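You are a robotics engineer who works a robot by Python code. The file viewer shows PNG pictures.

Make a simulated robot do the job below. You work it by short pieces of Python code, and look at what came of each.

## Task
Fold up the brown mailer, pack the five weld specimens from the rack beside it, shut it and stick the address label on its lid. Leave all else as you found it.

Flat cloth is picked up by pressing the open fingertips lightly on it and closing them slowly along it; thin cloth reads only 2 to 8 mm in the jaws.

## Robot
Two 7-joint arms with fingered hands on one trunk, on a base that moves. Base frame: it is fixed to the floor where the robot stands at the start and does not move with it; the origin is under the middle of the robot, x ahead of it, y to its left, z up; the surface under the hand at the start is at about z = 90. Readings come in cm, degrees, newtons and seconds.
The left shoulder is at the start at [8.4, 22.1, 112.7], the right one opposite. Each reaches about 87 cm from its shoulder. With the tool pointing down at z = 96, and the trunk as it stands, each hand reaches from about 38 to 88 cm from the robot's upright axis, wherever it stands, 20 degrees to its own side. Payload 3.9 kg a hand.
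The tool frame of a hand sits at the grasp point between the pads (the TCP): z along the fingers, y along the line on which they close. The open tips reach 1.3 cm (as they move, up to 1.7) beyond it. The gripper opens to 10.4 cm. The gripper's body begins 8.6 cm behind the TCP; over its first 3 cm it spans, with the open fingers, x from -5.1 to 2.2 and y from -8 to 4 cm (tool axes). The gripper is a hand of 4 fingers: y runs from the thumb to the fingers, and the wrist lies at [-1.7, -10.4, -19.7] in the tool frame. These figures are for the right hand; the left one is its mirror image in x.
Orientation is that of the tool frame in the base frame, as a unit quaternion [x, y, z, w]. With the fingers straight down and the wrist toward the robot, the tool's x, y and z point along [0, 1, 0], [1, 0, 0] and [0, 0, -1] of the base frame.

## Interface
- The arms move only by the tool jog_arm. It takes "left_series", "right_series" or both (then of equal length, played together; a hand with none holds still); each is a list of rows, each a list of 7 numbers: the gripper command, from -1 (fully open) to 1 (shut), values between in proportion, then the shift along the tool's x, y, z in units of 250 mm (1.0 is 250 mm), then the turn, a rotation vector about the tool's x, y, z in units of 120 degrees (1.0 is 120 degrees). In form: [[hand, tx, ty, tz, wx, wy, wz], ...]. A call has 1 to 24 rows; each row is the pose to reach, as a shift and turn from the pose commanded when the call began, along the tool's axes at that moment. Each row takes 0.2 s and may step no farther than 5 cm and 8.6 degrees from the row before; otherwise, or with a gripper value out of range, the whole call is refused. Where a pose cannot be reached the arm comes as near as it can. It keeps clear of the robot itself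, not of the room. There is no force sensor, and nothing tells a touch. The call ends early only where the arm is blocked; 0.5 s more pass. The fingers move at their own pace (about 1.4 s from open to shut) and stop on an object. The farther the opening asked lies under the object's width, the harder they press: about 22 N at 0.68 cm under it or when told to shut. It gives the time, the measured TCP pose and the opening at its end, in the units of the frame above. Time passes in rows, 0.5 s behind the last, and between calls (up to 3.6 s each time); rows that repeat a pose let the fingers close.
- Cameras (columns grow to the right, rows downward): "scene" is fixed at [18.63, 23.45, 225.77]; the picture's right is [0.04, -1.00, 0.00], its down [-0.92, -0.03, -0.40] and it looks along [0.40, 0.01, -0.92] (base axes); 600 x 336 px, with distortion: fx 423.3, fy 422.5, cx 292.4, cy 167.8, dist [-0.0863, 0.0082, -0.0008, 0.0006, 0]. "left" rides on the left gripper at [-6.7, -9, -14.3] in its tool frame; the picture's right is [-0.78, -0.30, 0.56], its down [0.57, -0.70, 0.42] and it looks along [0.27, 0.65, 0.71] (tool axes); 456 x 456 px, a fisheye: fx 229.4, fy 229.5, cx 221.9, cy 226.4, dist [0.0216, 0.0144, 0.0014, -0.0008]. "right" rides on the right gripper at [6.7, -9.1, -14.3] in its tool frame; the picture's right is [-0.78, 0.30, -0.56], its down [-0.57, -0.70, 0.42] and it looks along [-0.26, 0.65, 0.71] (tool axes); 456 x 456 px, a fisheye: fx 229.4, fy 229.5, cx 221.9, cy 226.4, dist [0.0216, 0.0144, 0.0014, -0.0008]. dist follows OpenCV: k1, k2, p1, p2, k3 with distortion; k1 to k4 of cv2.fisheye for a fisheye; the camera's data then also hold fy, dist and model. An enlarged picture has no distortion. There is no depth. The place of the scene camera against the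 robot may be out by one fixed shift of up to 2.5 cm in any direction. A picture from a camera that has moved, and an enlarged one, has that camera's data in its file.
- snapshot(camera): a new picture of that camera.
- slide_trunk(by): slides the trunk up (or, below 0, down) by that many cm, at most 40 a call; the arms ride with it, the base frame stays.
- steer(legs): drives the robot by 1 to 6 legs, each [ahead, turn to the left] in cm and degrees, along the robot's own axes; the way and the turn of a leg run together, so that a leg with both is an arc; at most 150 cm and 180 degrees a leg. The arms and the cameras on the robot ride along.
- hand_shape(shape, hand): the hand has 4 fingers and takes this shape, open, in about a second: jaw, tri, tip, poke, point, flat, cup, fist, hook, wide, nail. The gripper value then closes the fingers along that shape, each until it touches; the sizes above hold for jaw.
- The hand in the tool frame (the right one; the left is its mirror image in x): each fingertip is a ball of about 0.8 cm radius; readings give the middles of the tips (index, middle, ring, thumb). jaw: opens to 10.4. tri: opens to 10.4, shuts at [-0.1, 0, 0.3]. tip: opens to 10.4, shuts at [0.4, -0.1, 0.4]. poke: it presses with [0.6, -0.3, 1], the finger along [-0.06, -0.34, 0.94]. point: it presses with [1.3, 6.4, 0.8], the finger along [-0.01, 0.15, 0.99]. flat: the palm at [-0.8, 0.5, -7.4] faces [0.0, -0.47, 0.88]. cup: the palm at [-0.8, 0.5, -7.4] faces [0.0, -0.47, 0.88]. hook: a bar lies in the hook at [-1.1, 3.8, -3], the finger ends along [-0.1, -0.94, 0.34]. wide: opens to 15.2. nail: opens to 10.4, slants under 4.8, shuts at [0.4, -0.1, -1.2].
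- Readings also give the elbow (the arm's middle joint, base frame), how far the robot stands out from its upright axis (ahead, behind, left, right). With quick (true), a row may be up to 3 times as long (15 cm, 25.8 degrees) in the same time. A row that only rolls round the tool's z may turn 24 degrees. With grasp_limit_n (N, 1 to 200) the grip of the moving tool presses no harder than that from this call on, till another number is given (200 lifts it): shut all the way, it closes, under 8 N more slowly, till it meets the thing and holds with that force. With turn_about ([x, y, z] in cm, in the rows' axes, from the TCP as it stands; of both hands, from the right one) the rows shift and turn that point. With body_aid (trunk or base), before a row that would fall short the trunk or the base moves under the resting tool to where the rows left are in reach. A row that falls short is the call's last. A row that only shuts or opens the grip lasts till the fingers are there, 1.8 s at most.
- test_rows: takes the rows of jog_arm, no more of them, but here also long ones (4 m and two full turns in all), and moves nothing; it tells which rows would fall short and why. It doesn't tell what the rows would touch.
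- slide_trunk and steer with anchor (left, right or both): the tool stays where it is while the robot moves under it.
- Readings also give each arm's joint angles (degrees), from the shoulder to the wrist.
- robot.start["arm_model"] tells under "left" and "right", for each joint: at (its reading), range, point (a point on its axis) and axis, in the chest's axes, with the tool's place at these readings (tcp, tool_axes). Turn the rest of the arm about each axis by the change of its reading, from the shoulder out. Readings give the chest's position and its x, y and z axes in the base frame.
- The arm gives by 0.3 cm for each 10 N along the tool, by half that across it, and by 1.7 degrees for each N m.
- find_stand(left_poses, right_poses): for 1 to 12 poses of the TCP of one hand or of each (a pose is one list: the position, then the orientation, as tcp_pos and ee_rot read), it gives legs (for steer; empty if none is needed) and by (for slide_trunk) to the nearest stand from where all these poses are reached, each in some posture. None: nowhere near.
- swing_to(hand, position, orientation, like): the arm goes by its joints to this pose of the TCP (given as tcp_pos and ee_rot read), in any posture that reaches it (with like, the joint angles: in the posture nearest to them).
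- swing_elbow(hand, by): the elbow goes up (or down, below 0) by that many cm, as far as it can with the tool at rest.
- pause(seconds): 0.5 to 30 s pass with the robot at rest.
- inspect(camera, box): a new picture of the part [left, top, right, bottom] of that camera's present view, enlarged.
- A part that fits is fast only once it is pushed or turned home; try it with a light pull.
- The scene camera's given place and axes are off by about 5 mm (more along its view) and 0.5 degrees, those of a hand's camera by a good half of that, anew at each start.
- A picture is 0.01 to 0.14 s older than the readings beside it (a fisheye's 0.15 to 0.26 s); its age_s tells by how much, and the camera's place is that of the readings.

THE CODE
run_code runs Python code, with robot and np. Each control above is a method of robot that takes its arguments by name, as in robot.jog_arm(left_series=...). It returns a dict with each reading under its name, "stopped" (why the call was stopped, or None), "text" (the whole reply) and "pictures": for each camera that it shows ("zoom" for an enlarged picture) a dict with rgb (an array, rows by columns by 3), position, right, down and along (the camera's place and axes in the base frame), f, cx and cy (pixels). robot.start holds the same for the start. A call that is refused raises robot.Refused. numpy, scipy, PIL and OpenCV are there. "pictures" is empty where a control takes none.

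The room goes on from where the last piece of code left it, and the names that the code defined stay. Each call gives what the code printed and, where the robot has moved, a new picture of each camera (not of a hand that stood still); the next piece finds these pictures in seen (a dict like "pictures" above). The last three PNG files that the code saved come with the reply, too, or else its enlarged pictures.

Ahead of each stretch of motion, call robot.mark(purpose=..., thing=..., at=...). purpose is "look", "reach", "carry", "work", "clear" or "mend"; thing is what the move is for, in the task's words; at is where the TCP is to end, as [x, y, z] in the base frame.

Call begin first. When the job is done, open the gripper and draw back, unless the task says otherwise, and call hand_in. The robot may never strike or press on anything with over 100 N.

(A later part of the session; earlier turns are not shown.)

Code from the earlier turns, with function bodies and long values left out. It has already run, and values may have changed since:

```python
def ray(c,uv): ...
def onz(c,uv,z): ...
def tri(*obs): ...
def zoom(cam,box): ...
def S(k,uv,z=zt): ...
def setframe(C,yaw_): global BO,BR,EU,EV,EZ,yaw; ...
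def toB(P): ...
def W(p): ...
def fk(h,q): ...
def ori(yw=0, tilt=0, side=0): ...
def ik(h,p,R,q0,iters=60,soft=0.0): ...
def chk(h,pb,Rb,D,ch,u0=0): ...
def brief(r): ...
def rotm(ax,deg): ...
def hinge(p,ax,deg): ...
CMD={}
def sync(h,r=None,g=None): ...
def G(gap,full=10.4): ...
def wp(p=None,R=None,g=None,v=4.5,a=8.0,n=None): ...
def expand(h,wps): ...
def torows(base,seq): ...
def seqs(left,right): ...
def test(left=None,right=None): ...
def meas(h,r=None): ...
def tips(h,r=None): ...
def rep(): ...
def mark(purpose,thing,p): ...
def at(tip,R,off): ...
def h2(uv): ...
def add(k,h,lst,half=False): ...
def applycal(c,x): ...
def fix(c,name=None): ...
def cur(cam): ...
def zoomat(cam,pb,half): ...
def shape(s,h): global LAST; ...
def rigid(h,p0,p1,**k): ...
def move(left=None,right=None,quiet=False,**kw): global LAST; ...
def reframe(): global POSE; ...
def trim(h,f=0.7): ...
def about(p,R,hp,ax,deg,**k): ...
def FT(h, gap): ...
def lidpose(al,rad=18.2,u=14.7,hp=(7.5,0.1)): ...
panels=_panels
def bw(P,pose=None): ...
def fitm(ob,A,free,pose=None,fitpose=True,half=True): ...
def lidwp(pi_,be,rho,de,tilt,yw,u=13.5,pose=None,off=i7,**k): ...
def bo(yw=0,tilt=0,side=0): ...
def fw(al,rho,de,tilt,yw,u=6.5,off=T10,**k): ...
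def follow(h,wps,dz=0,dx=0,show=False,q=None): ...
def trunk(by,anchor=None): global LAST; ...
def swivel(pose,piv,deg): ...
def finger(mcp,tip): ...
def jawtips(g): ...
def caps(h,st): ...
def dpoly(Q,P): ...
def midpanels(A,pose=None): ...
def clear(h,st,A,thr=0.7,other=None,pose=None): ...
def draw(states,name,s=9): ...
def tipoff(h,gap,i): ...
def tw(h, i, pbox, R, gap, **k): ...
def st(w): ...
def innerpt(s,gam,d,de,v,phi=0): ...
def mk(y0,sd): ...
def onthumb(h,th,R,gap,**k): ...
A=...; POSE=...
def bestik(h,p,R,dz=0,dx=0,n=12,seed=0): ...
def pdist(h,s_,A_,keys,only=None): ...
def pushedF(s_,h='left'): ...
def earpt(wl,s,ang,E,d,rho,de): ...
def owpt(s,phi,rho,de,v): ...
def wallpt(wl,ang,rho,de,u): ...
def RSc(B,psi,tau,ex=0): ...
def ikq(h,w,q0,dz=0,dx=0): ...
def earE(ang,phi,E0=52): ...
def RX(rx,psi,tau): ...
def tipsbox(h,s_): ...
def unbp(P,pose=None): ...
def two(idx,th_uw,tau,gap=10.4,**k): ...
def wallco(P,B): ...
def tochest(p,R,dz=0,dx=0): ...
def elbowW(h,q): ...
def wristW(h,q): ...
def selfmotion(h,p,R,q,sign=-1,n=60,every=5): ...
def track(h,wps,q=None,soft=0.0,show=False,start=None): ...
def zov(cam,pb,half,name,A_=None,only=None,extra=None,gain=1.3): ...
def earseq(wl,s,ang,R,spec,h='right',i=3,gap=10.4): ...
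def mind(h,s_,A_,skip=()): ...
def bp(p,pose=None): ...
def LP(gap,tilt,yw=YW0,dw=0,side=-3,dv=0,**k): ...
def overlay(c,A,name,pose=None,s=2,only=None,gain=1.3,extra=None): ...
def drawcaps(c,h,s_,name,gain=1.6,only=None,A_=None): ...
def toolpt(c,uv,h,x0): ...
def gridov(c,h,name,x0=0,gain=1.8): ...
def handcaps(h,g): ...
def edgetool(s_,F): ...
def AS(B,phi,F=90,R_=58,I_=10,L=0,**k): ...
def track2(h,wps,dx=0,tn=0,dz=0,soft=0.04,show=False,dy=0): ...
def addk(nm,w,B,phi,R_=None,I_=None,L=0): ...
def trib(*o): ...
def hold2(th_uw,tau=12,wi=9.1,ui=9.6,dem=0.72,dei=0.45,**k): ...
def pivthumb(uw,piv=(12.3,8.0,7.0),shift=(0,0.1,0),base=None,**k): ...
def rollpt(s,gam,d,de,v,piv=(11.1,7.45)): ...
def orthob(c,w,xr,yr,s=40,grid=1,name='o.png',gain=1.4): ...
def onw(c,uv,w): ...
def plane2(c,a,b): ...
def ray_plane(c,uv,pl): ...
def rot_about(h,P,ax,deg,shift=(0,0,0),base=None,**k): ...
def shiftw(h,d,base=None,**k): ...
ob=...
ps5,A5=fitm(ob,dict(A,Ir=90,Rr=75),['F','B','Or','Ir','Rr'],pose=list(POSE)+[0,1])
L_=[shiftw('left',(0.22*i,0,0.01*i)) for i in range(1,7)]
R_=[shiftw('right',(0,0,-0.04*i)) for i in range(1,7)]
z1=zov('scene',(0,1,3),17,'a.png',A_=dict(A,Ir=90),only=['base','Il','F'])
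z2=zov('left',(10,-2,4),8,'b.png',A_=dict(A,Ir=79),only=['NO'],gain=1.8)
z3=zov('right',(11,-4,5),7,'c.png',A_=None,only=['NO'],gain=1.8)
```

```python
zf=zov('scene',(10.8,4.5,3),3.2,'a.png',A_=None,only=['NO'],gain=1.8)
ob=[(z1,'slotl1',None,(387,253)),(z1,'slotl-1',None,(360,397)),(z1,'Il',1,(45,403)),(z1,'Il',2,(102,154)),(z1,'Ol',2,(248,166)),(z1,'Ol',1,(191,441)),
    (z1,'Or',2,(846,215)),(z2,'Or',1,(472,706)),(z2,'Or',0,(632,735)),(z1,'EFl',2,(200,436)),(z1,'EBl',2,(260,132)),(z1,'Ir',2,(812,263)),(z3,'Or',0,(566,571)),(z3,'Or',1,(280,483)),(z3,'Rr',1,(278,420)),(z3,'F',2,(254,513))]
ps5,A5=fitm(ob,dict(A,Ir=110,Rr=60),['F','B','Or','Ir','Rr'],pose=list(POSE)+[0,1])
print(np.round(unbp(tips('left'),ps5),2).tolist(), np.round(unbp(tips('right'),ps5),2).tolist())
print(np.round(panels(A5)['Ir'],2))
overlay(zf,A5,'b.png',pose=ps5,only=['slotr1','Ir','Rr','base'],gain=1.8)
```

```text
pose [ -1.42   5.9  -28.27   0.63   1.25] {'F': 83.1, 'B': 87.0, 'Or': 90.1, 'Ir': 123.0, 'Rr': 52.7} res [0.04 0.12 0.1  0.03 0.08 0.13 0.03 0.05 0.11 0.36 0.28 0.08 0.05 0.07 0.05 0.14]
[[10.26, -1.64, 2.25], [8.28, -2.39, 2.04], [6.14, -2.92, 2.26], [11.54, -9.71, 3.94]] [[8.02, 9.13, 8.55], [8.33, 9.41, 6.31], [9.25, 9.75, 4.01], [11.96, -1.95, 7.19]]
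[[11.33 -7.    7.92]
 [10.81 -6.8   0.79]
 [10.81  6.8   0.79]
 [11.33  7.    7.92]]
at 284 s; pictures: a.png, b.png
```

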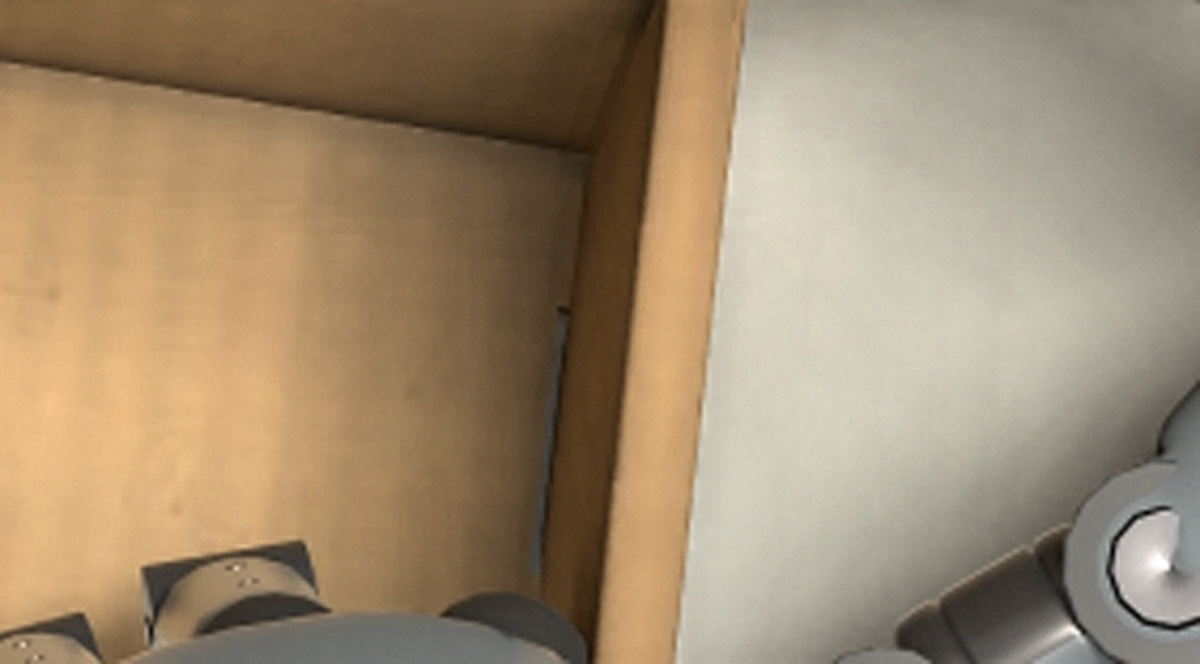

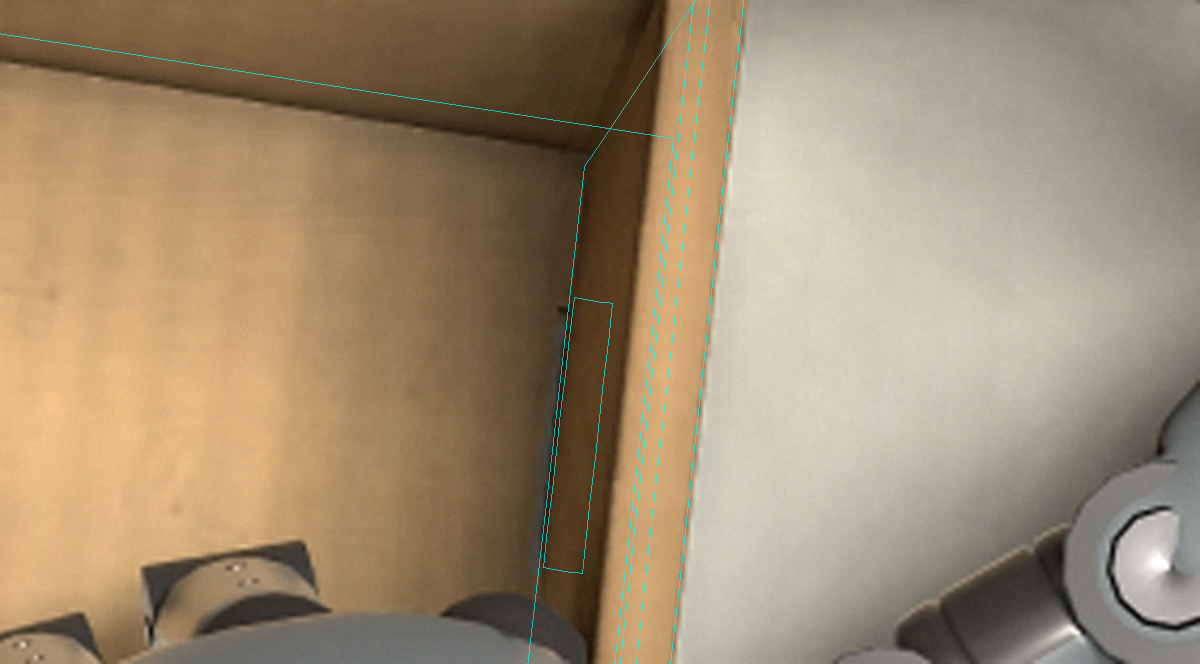

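```python
POSE[:]=ps5[:3]; A.update(A5)
sL=[*meas('left'),G(6.6)]
print(clear('left',sL,A,0.9,pose=ps5))
for n,a,b,r in caps('left',sL): print(n,np.round(unbp(a),1),np.round(unbp(b),1),r)
A9=dict(A,Rr=88,Ir=90,F=85)
for dw in (0.7,1.0):
  for tl in (0,-6,-12):
    w_=rot_about('left',unbp(tips('left'))[0],[1,0,0],tl,shift=(0,0,-dw),base=sL)
    print(dw,tl,clear('left',st(w_),A9,0.5))
zov('right',(9.5,-8,8),5,'a.png',A_=None,only=['NO'],gain=2)
```

```text
idxT/Ir:-0.4 thM/F:-0.2 thM/EFr:-0.1 idxM/Ir:0.0 thK/F:0.2 idxT/EFr:0.3 idxP/Ir:0.5 thI/F:0.5 thI/EFr:0.5
idxP [ 9.6 -1.7 10.2] [ 9.4 -0.2  6. ] 1.0
idxM [ 9.4 -0.2  6. ] [ 9.8 -0.8  3.6] 0.92
idxT [ 9.8 -0.8  3.6] [10.2 -1.7  2.2] 0.82
palm [ 9.6 -1.7 10.2] [10.2 -6.5 14.5] 1.35
midP [ 7.4 -2.1  9.7] [ 7.3 -0.4  5.5] 1.0
midM [ 7.3 -0.4  5.5] [ 7.8 -1.3  3.3] 0.92
midT [ 7.8 -1.3  3.3] [ 8.2 -2.4  2. ] 0.82
palm [ 7.4 -2.1  9.7] [ 8.6 -7.  14.3] 1.35
ringP [ 5.4 -3.   9.8] [ 5.2 -1.1  5.8] 1.0
ringM [ 5.2 -1.1  5.8] [ 5.6 -1.8  3.5] 0.92
ringT [ 5.6 -1.8  3.5] [ 6.1 -3.   2.2] 0.82
palm [ 5.4 -3.   9.8] [ 6.9 -7.6 14.2] 1.35
thT [11.4 -9.7  6. ] [11.5 -9.6  4. ] 0.84
thI [11.4 -9.7  6. ] [11.4 -9.7  6. ] 1.0
thM [10.9 -8.8  9.3] [11.4 -9.7  6. ] 0.9
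thK [10.9 -8.8  9.3] [10.9 -8.8  9.3] 1.2
thP [ 9.8 -5.8 13.1] [10.7 -8.4  9.9] 1.3
flange [ 8.4 -9.6 18. ] [  8.5 -10.2  19.3] 3.6
wrist [  8.7 -12.   23.2] [  8.8 -12.6  24.4] 5.0
cam [ 17.3 -10.1  20.3] [ 18.6 -11.6  23.4] 1.8
camarm [ 16.9 -10.2  20.4] [12.2 -9.7 19.1] 1.0
0.7 0 idxT/Ir:-0.2 thM/F:0.1 thK/F:0.1 idxM/Ir:0.1 thM/EFr:0.2 midT/base:0.3 idxT/EFr:0.4 thK/EFr:0.4 thP/F:0.4
0.7 -6 thM/F:-0.3 idxT/Ir:-0.2 thM/EFr:-0.1 idxM/Ir:0.1 thI/F:0.2 thI/EFr:0.2 idxT/EFr:0.4 thT/F:0.4 midT/base:0.4
0.7 -12 thM/F:-0.6 thM/EFr:-0.5 thI/F:-0.4 thI/EFr:-0.4 idxT/Ir:-0.2 thT/F:-0.2 thT/EFr:-0.2 thM/Or:0.1 idxM/Ir:0.1
1.0 0 idxT/Ir:-0.3 thK/F:-0.1 thM/F:-0.0 midT/base:0.0 idxM/Ir:0.1 thP/F:0.1 thM/EFr:0.2 thK/EFr:0.2 midT/table:0.2
1.0 -6 thM/F:-0.4 thM/EFr:-0.3 idxT/Ir:-0.3 midT/base:0.1 idxM/Ir:0.1 idxT/base:0.2 thI/F:0.2 thI/EFr:0.3 midT/table:0.3
1.0 -12 thM/F:-0.8 thM/EFr:-0.5 thI/F:-0.3 thI/EFr:-0.3 idxT/Ir:-0.3 thT/F:-0.2 thT/EFr:-0.2 thM/Or:0.0 idxM/Ir:0.1
at 284 s; pictures: a.png
```

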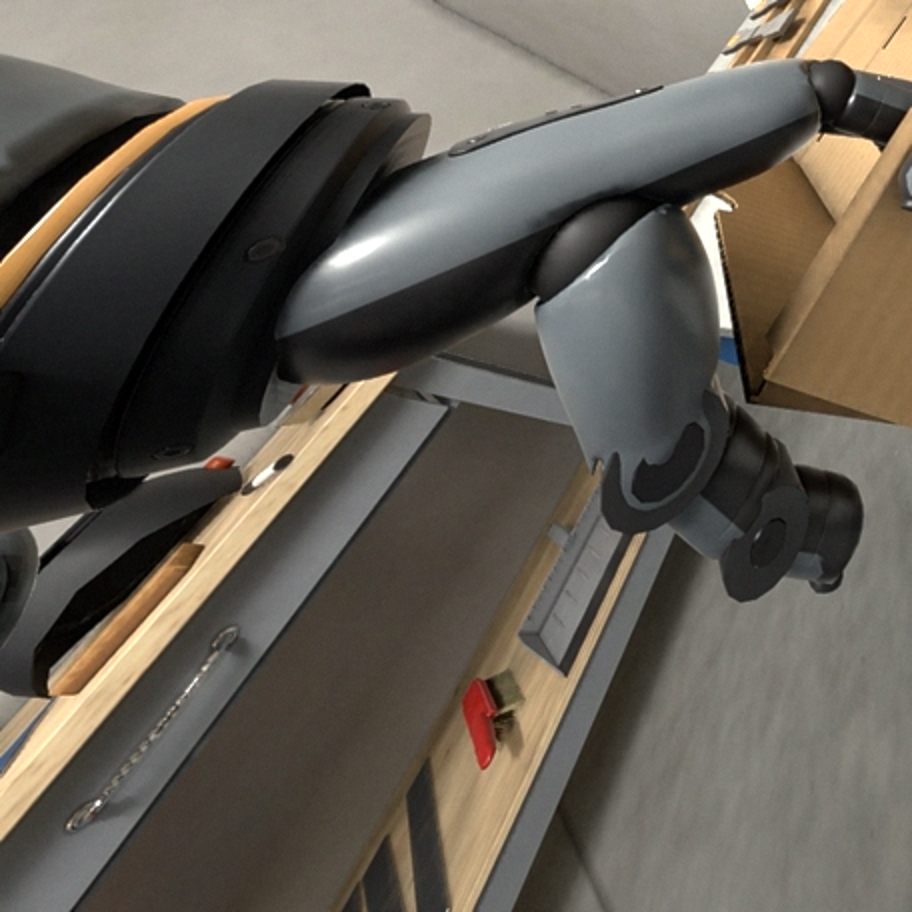

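```python
L_=[shiftw('left',(0,0,-0.2*i)) for i in range(1,7)]
mark('work','mailer right tabs into slots',L_[-1]['p'])
move(left=L_)
print(np.round(unbp(tips('left')),2).tolist(), np.round(unbp(tips('right')),2).tolist())
zf=zov('scene',(10.8,4.5,3),3.2,'a.png',A_=None,only=['NO'],gain=1.8)
z1=zov('scene',(0,1,3),17,'b.png',A_=dict(A,Ir=90),only=['base','Il','F'])
z3=zov('right',(11,-4,5),7,'c.png',A_=None,only=['NO'],gain=1.8)
```

```text
t 285.2
 left p[ 5.   -4.04  2.66] err[-0.61  0.59  0.32] rot[1.12 0.24 1.87] gap 6.47 q[43, 10, -77, 104, 20, -85, 75]
    tool tips [[-1.01, 3.91, 0.33], [1.05, 4.07, 0.4], [3.24, 4.12, -0.04], [-0.02, -4.16, 0.3]]
    box tips [[6.78, -0.53, 1.7], [4.8, -0.01, 1.4], [2.64, 0.53, 1.61], [4.2, -8.1, 3.15]]
 right p[9.71 4.4  7.18] err[ 0.49 -0.15 -0.1 ] rot[-0.86 -0.21  1.67] gap 9.72 q[34, 91, -93, 123, 89, 47, 56]
    tool tips [[1.24, 5.97, 0.19], [-1.07, 5.9, 0.43], [-3.55, 5.91, -0.04], [-0.08, -5.96, 0.1]]
    box tips [[10.35, 10.33, 8.47], [10.61, 10.26, 6.17], [11.61, 10.13, 3.85], [8.54, -1.44, 6.95]]
[[10.19, -1.77, 1.68], [8.21, -2.25, 1.39], [6.07, -2.79, 1.59], [11.49, -9.6, 3.13]] [[8.2, 9.39, 8.41], [8.46, 9.46, 6.12], [9.39, 9.81, 3.82], [12.15, -1.74, 6.9]]
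at 286 s; pictures: scene, right, left, a.png, b.png, c.png
```

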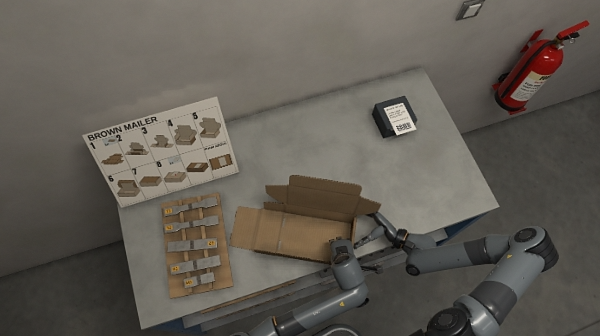

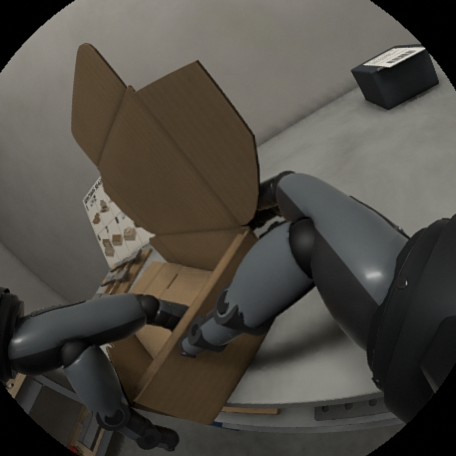

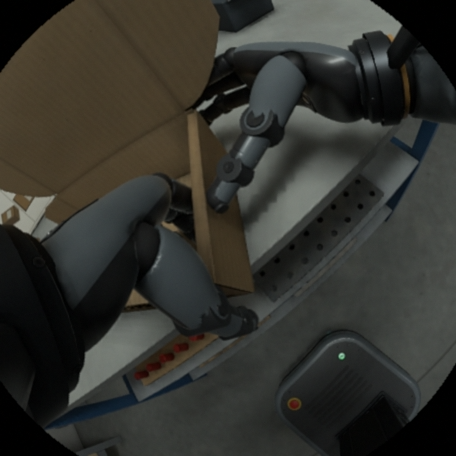

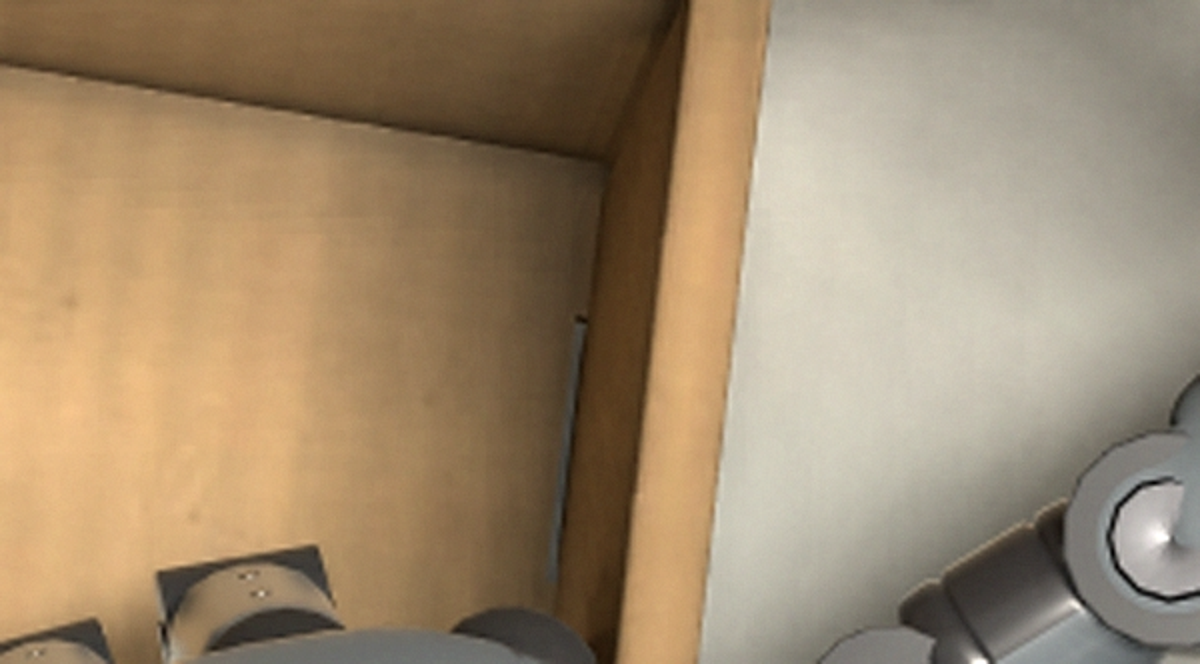

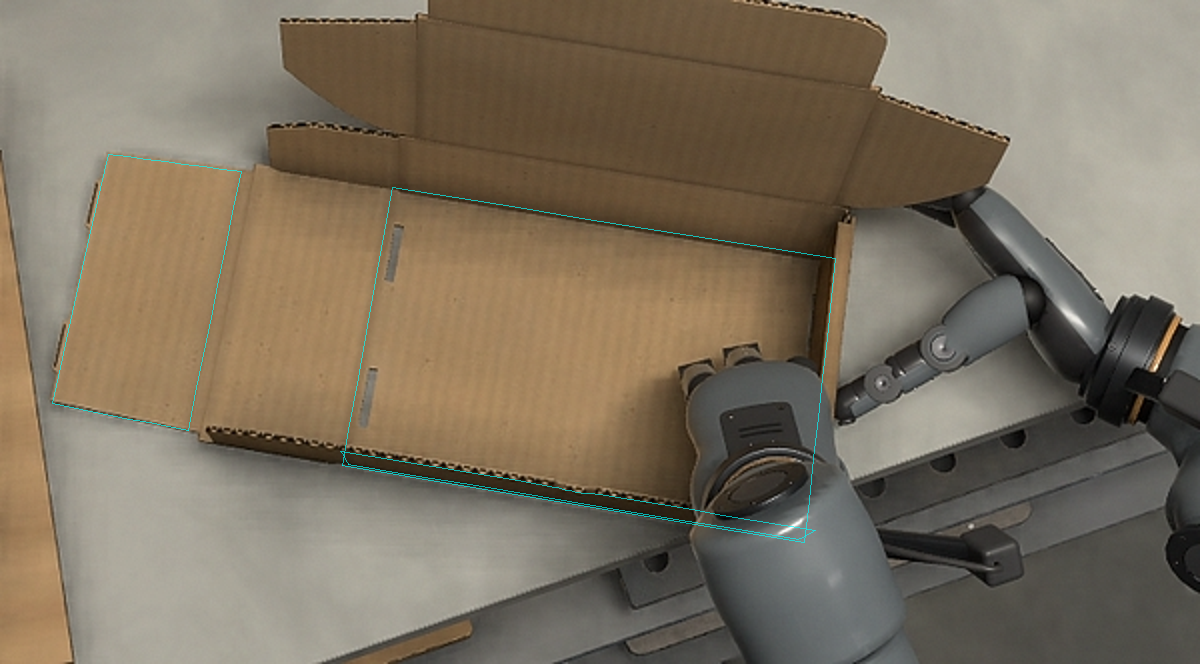

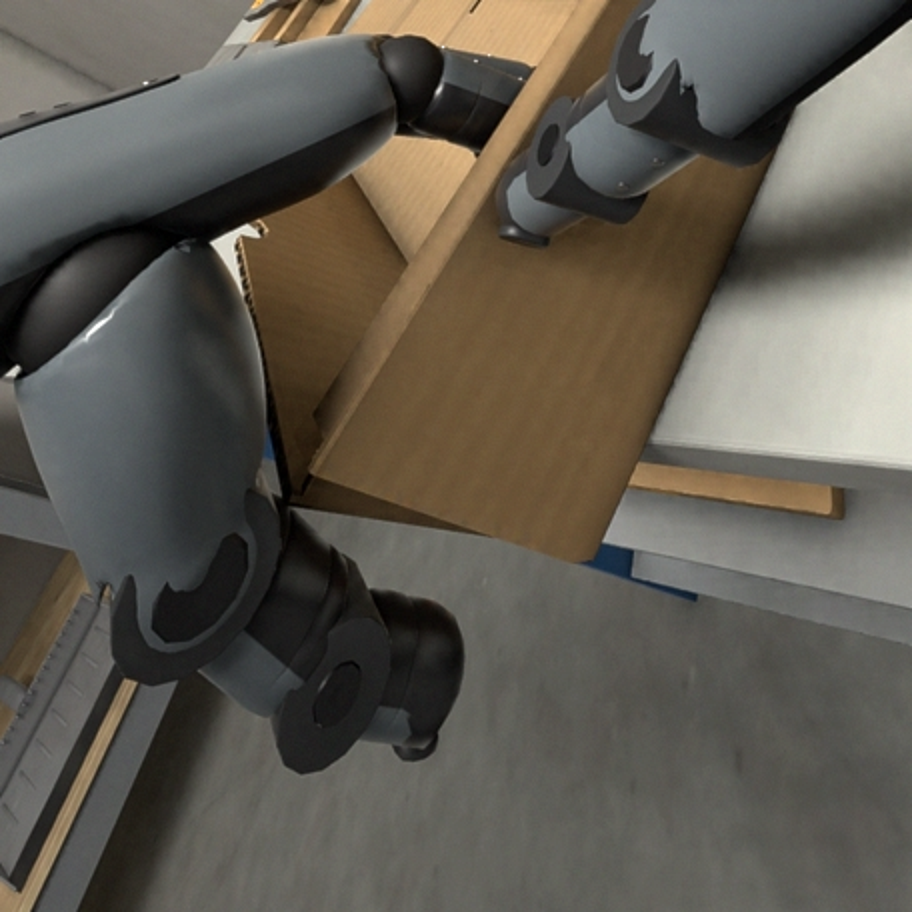

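```python
ob=[(z1,'slotl1',None,(394,253)),(z1,'slotl-1',None,(368,397)),(z1,'Il',1,(53,402)),(z1,'Il',2,(108,153)),(z1,'Ol',2,(256,164)),(z1,'Ol',1,(198,440)),
    (z1,'Or',2,(854,219)),(z1,'EFl',2,(207,435)),(z1,'EBl',2,(268,131)),(z1,'Ir',2,(818,265)),(z3,'Or',0,(590,561)),(z3,'Or',1,(314,474)),(z3,'Rr',1,(313,414)),(z3,'F',2,(292,503))]
ps,A5=fitm(ob,dict(A),['F','B','Or','Ir','Rr'])
POSE[:]=ps; A.update(A5)
print(np.round(unbp(tips('left')),2).tolist(), np.round(unbp(tips('right')),2).tolist())
print('CMD',np.round(tipsbox('left',CMD['left']),2).tolist(),np.round(tipsbox('right',CMD['right']),2).tolist())
ic=tipsbox('left',CMD['left'])[0]
La=rot_about('left',ic,[0,1,0],-6,shift=(10.4-ic[0],0.1,0.0),n=3)
print(np.round(tipsbox('left',st(La)),2).tolist(),clear('left',st(La),A,0.4))
Rq=CMD['right'][1]
def rt(p,R=Rq,**k): return tw('right',3,p,R,10.4,**k)
Ra=[rt((12.0,-1.9,7.0)),rt((12.5,-1.7,7.1)),rt((12.85,-1.3,7.6)),rt((12.7,-0.3,8.9)),rt((11.9,0.5,9.4)),rt((11.3,0.8,9.1))]
Rd=[rt((11.25,0.8,7.55),v=0.4)]
for w_ in Ra+Rd: print(clear('right',st(w_),A,0.4,other=st(La)))
print(track2('left',[La]),track2('right',Ra+Rd))
```

```text
pose [ -1.4    5.92 -28.4 ] {'F': 83.3, 'B': 87.1, 'Or': 91.0, 'Ir': 135.5, 'Rr': 39.6} res [0.03 0.07 0.04 0.07 0.05 0.09 0.12 0.35 0.22 0.05 0.14 0.14 0.12 0.27]
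[[10.18, -1.77, 1.68], [8.21, -2.25, 1.39], [6.07, -2.8, 1.59], [11.51, -9.59, 3.13]] [[8.17, 9.39, 8.41], [8.43, 9.45, 6.12], [9.36, 9.81, 3.82], [12.14, -1.73, 6.9]]
CMD [[11.1, -1.84, 1.2], [9.1, -2.42, 0.97], [6.93, -2.95, 1.14], [12.13, -9.78, 2.95]] [[7.65, 9.32, 8.51], [8.07, 9.52, 6.28], [8.93, 9.85, 4.04], [11.47, -1.92, 6.99]]
[[10.41, -1.74, 1.2], [8.44, -2.32, 0.76], [6.26, -2.85, 0.7], [11.25, -9.68, 3.05]] idxT/Ir:-0.6 ringT/base:-0.3 thK/F:-0.3 midT/base:-0.3 thM/F:-0.2 ringT/table:-0.1 midT/table:-0.1 idxM/Ir:-0.0 thP/F:0.0
thT/Or:-0.6 thT/EFr:-0.4 thT/Rr:-0.3 thT/Ir:-0.1 idxP/Dr:0.1 palm/Dr:0.2 thT/o_idxP:1.3
thT/Or:-0.1 thT/Rr:-0.0 thT/EFr:0.1
thT/Rr:0.3 thT/Or:0.3


thT/Ir:0.1 thT/Rr:0.1 thT/o_palm:1.4
thT/Rr:-0.9 thT/Ir:-0.9 thT/Or:-0.8 thT/EBr:0.4 thT/o_idxP:1.1
[32, 33, 35, 37] [20, 20, 20, 20, 19, 20, 21, 21, 22, 23, 23]
at 286 s; pictures: none, as the robot has not moved
```

```python
La=rot_about('left',ic,[0,1,0],-6,shift=(10.3-ic[0],-0.4,-0.08),n=3)
print(clear('left',st(La),A,0.3))
Ra=[rt((11.85,-1.9,7.0)),rt((12.2,-1.9,7.0)),rt((12.55,-1.7,7.1)),rt((12.9,-1.3,7.7)),rt((12.7,-0.3,9.0)),rt((11.9,0.5,9.5)),rt((11.3,0.8,9.2))]
Rd=[rt((11.25,0.8,8.4),v=0.4),rt((11.2,0.8,7.6),v=0.3)]
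mark('work','mailer right tabs into slots',Rd[-1]['p'])
move(left=[La],right=Ra+Rd)
print(np.round(unbp(tips('left')),2).tolist(), np.round(unbp(tips('right')),2).tolist())
zf=zov('scene',(10.8,4.5,3),3.2,'a.png',A_=None,only=['NO'],gain=1.8)
z1=zov('scene',(0,1,3),17,'b.png',A_=dict(A,Ir=90),only=['base','Il','F'])
z3=zov('right',(11,-4,5),7,'c.png',A_=None,only=['NO'],gain=1.8)
```

```text
idxT/Ir:-0.5 ringT/base:-0.4 midT/base:-0.3 ringT/table:-0.2 midT/table:-0.1 thK/F:0.0 idxM/Ir:0.1 idxT/base:0.1 thP/F:0.1
t 289.1
 left p[ 4.65 -4.3   2.77] err[0.04 0.24 0.51] rot[1.11 0.2  0.6 ] gap 6.64 q[40, 13, -74, 106, 23, -80, 73]
    tool tips [[-1.09, 4.1, 0.47], [1.05, 4.07, 0.4], [3.32, 3.98, -0.04], [-0.02, -4.16, 0.3]]
    box tips [[6.75, -0.76, 1.66], [4.68, -0.34, 1.31], [2.41, 0.14, 1.3], [3.71, -8.32, 3.38]]
 right p[10.33  7.33  8.09] err[0.05 0.24 0.2 ] rot[-0.71  0.44  0.46] gap 9.46 q[35, 90, -90, 121, 90, 45, 59]
    tool tips [[1.24, 5.97, 0.19], [-1.07, 5.9, 0.43], [-3.55, 5.91, -0.04], [0.53, -6.03, 0.06]]
    box tips [[11.11, 13.24, 9.39], [11.35, 13.17, 7.08], [12.31, 13.03, 4.75], [8.93, 1.46, 8.47]]
[[10.26, -1.98, 1.64], [8.26, -2.59, 1.3], [6.05, -3.24, 1.29], [11.18, -10.01, 3.35]] [[7.46, 12.29, 9.31], [7.7, 12.34, 7.02], [8.61, 12.68, 4.71], [11.12, 0.98, 8.4]]
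at 290 s; pictures: scene, right, left, a.png, b.png, c.png
```

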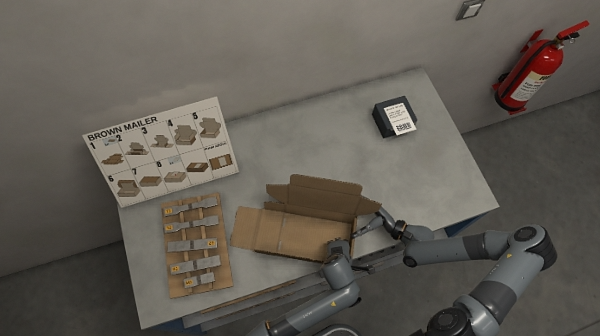

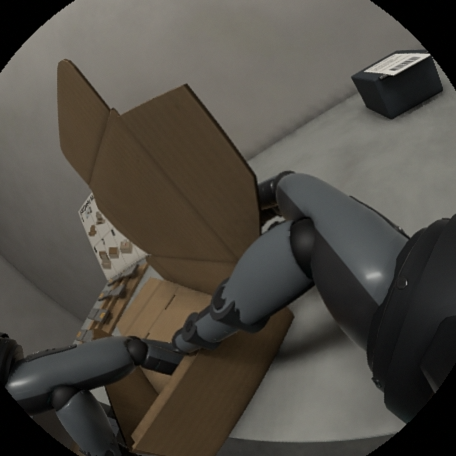

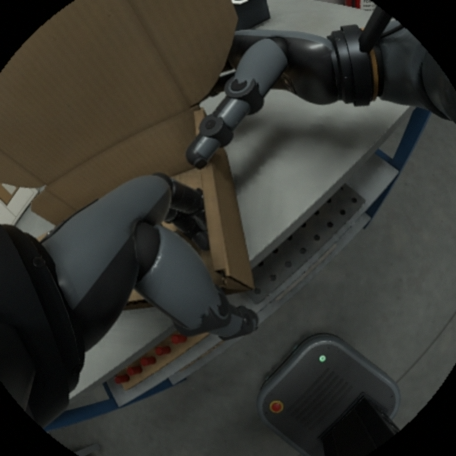

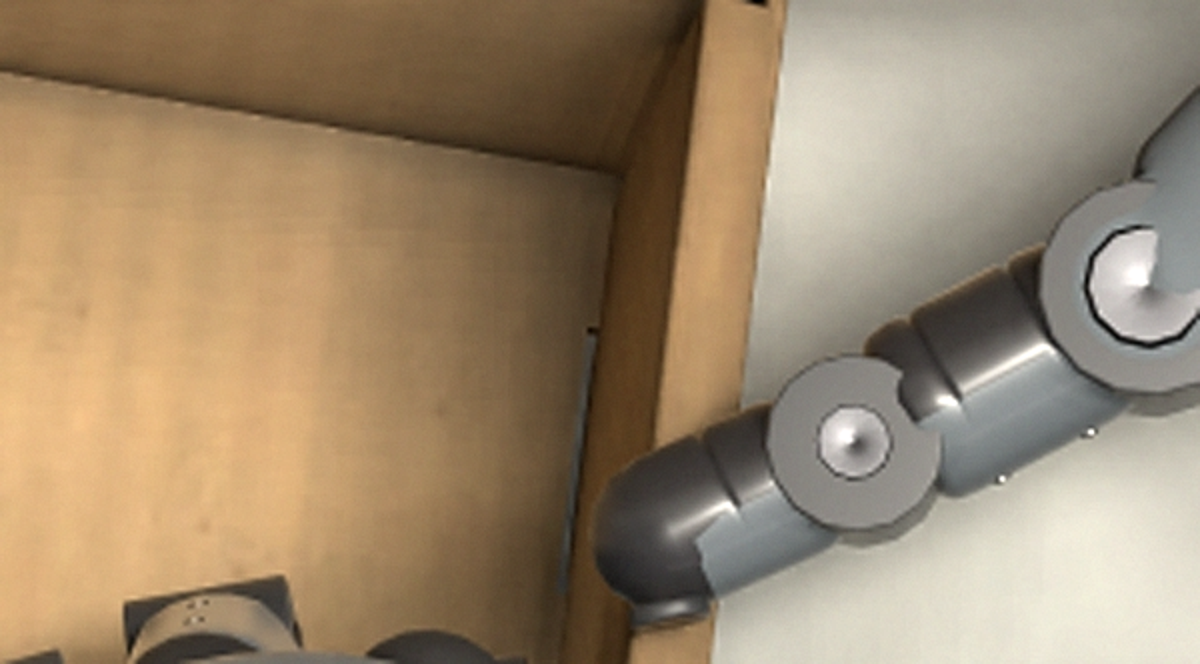

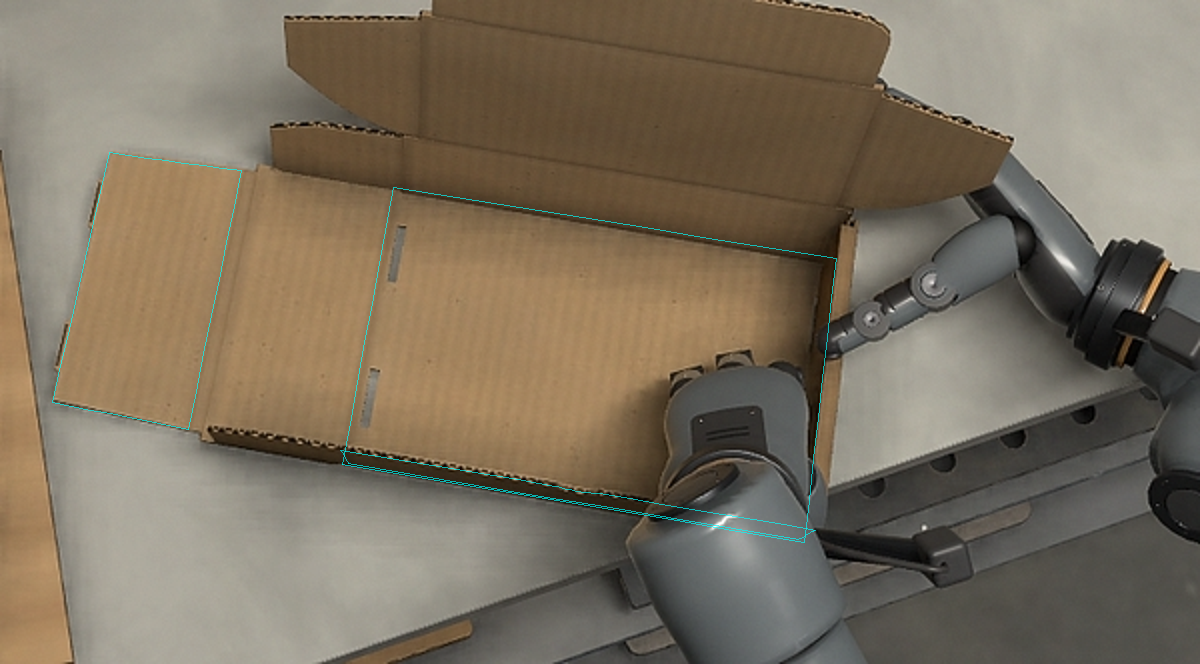

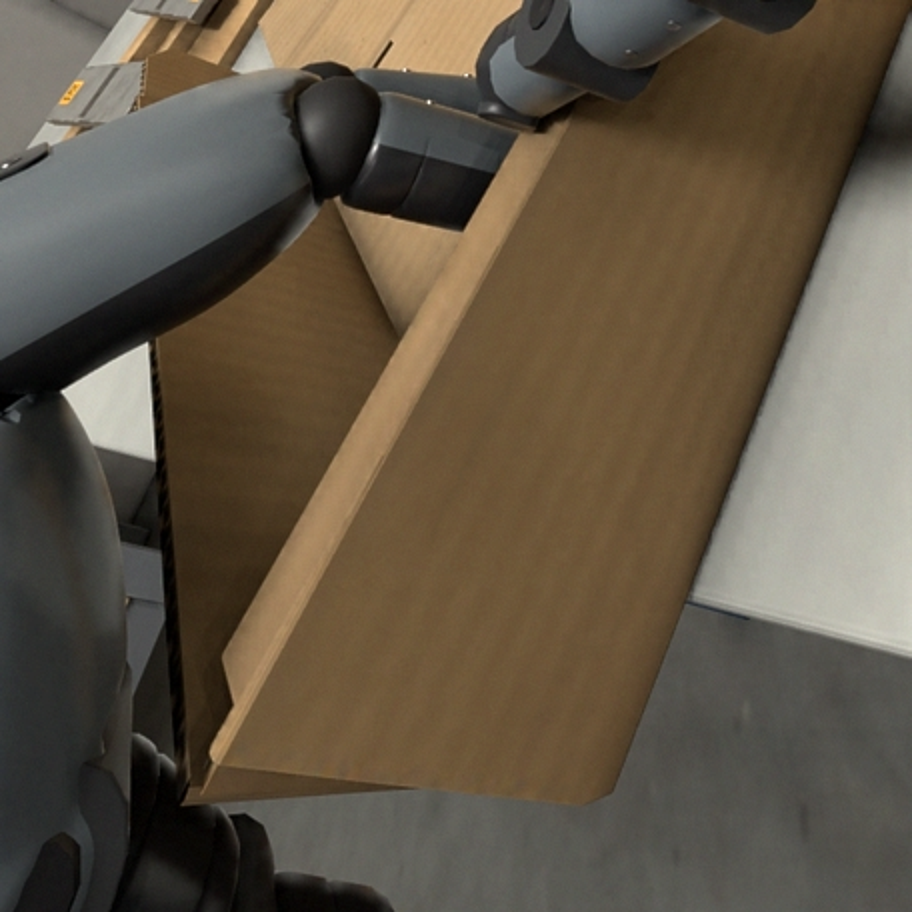

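```python
Rd=[rt((11.25,0.8,6.9),v=0.2)]
mark('work','mailer right tabs into slots',Rd[-1]['p'])
r=move(right=Rd)
print(np.round(unbp(tips('left')),2).tolist(), np.round(unbp(tips('right')),2).tolist())
zf=zov('scene',(10.8,4.5,3),3.2,'a.png',A_=None,only=['NO'],gain=1.8)
z2=zov('left',(11.3,-3,7),5,'b.png',A_=None,only=['NO'],gain=1.8)
z3=zov('right',(11,-4,5),7,'c.png',A_=None,only=['NO'],gain=1.8)
```

```text
t 290.8
 left p[ 4.65 -4.42  2.85] err[0.04 0.12 0.59] rot[1.21 0.25 0.6 ] gap 6.45 q[40, 13, -74, 106, 23, -80, 73]
    tool tips [[-1.13, 4.15, 0.29], [1.05, 4.07, 0.4], [3.27, 4.17, 0.15], [-0.02, -4.16, 0.3]]
    box tips [[6.77, -0.79, 1.91], [4.67, -0.45, 1.4], [2.53, 0.15, 1.18], [3.71, -8.44, 3.45]]
 right p[10.24  7.11  8.13] err[-0.09  0.04  0.94] rot[-1.9   1.29  0.43] gap 9.45 q[35, 90, -90, 121, 90, 44, 60]
    tool tips [[1.24, 5.97, 0.19], [-1.07, 5.9, 0.43], [-3.55, 5.91, -0.04], [0.38, -6.01, 0.1]]
    box tips [[11.04, 13.05, 9.3], [11.24, 12.93, 6.98], [12.17, 12.74, 4.65], [8.84, 1.27, 8.49]]
[[10.29, -1.99, 1.89], [8.31, -2.69, 1.38], [6.15, -3.18, 1.17], [11.23, -10.11, 3.42]] [[7.49, 12.09, 9.22], [7.72, 12.08, 6.93], [8.62, 12.35, 4.61], [11.13, 0.77, 8.43]]
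at 292 s; pictures: scene, right, a.png, b.png, c.png
```

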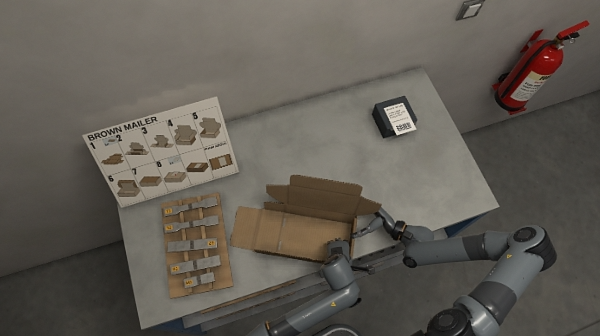

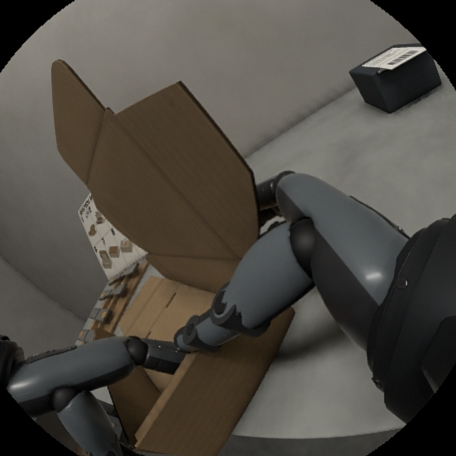

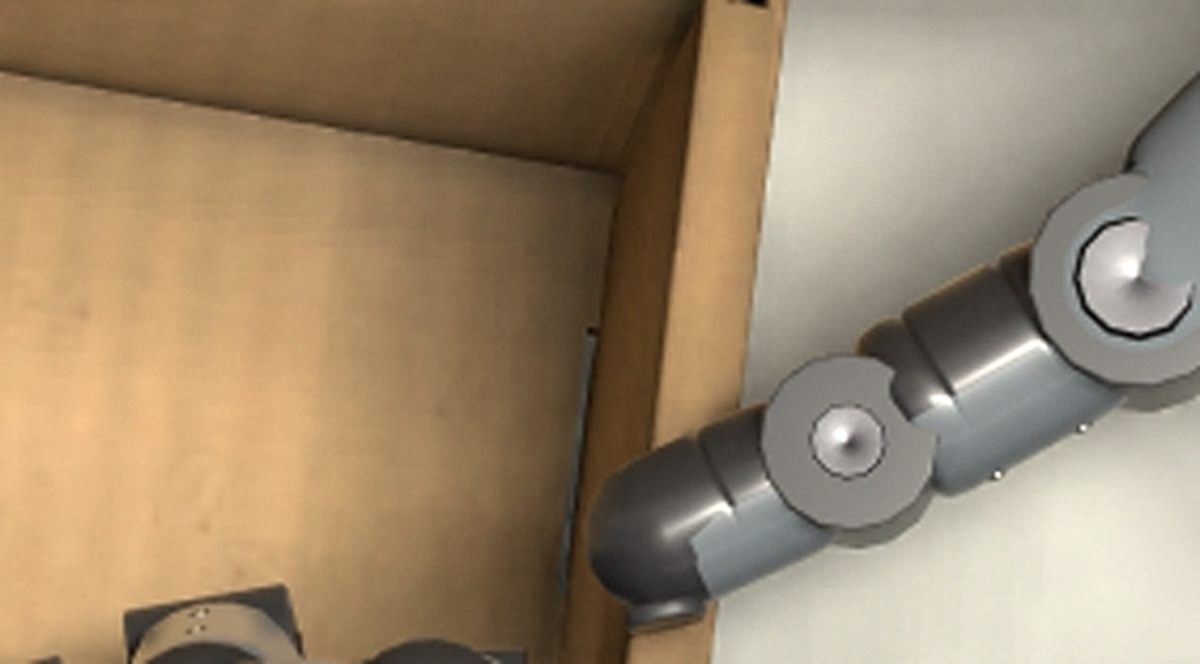

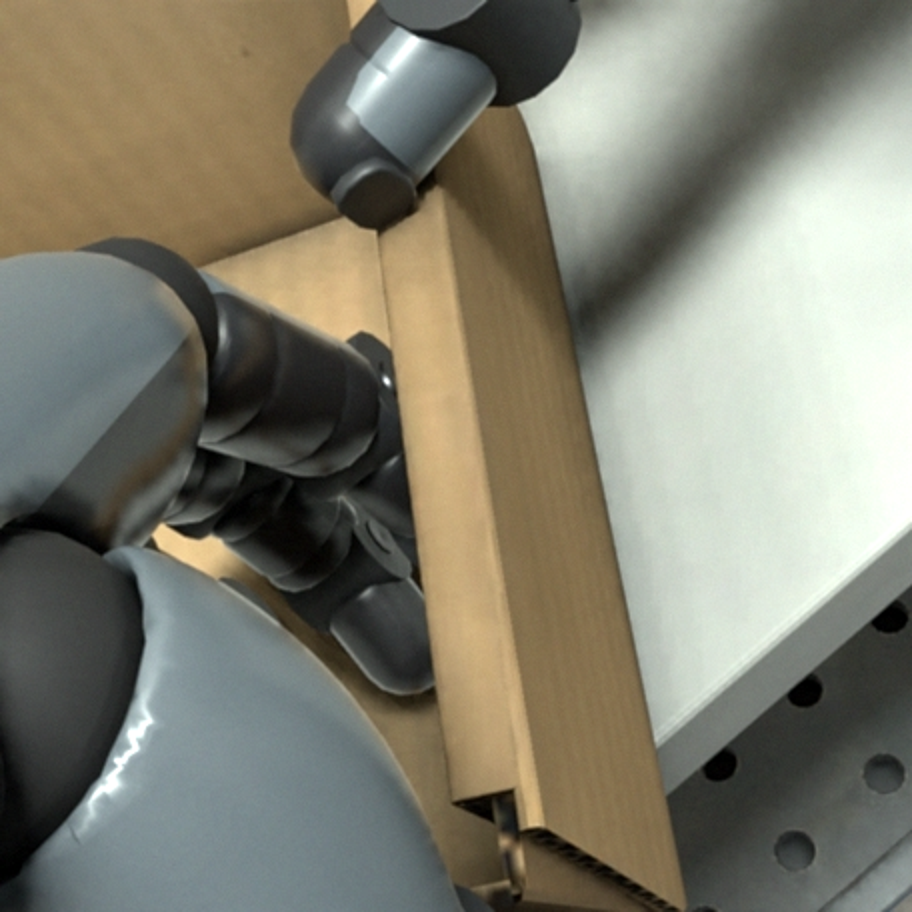

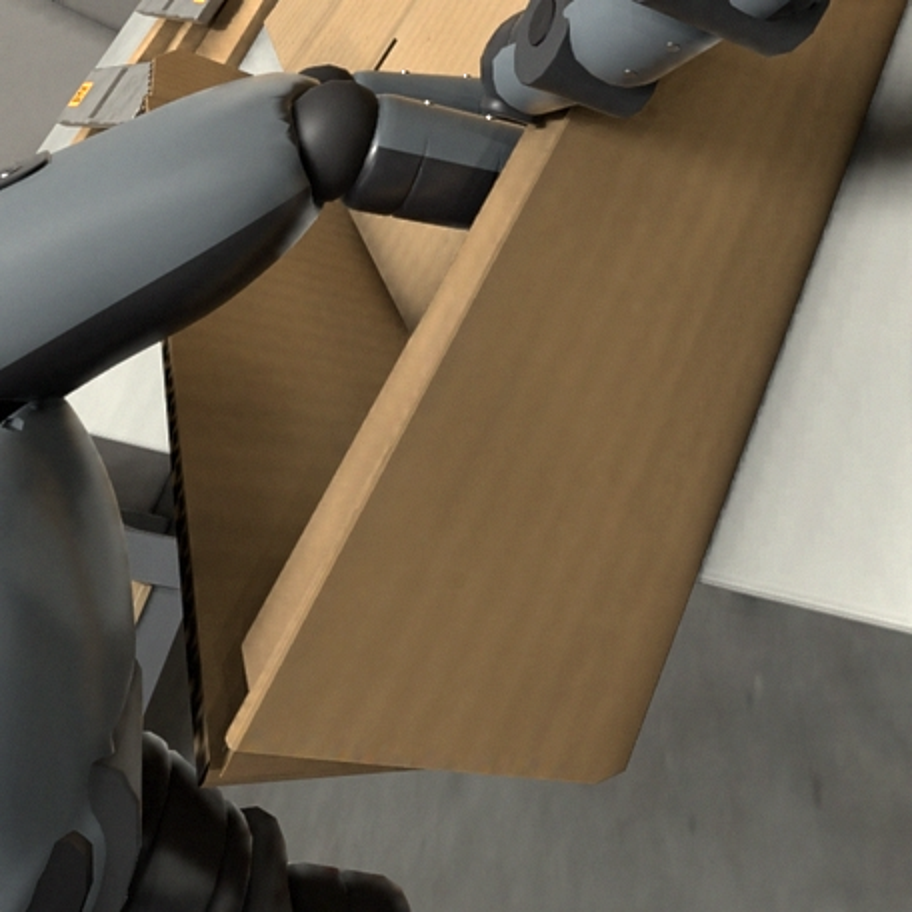

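```python
print(r['text']); print([k for k in r.keys()])
zd=zov('left',(11.3,-7,7.4),1.5,'a.png',A_=None,only=['NO'],gain=2.2)
ze=zov('right',(11.3,-7,7.4),1.5,'b.png',A_=None,only=['NO'],gain=1.8)
zf=zov('scene',(11,5.2,2),2.2,'c.png',A_=None,only=['NO'],gain=2.2)
```

```text
clock: 290.8
left_tcp_pos: [44.14, 5.6, 92.85]
left_ee_rot: [0.649, 0.747, -0.146, 0.004]
left_finger_gap: 6.45
left_shape: jaw
left_fingertips: [[-1.13, 4.15, 0.29], [1.05, 4.07, 0.4], [3.27, 4.17, 0.15], [-0.02, -4.16, 0.3]]
left_joint angles: [40.5, 13.3, -74.3, 106.3, 22.8, -79.8, 72.7]
left_elbow: [14.34, 35.83, 108.71]
right_tcp_pos: [56.91, 4.52, 98.13]
right_ee_rot: [0.502, 0.589, 0.41, -0.483]
right_finger_gap: 9.45
right_shape: jaw
right_fingertips: [[1.24, 5.97, 0.19], [-1.07, 5.9, 0.43], [-3.55, 5.91, -0.04], [0.38, -6.01, 0.1]]
right_joint angles: [34.6, 90.0, -90.1, 120.6, 90.1, 44.1, 60.3]
right_elbow: [41.0, -34.4, 129.62]
right joints allow a turn about the tool's z of: [190.0, -340.0]
trunk travel left (down, up): [-75.2, 18.8]
robot x, y, heading: [2.67, 1.84, 30.9]
stands out: [55.0, 24.1, 30.5, 57.7]
chest position: [2.45, 1.27, 130.02]
chest axes: [[0.8585, 0.5129, 0.002], [-0.5129, 0.8585, -0.0007], [-0.0021, -0.0005, 1.0]]
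['stopped', 'text', 'clock', 'left_tcp_pos', 'left_ee_rot', 'left_finger_gap', 'left_shape', 'left_fingertips', 'left_joint angles', 'left_elbow', 'right_tcp_pos', 'right_ee_rot', 'right_finger_gap', 'right_shape', 'right_fingertips', 'right_joint angles', 'right_elbow', "right joints allow a turn about the tool's z of", 'trunk travel left (down, up)', 'robot x, y, heading', 'stands out', 'chest position', 'chest axes', 'pictures']
at 296 s; pictures: a.png, b.png, c.png
```

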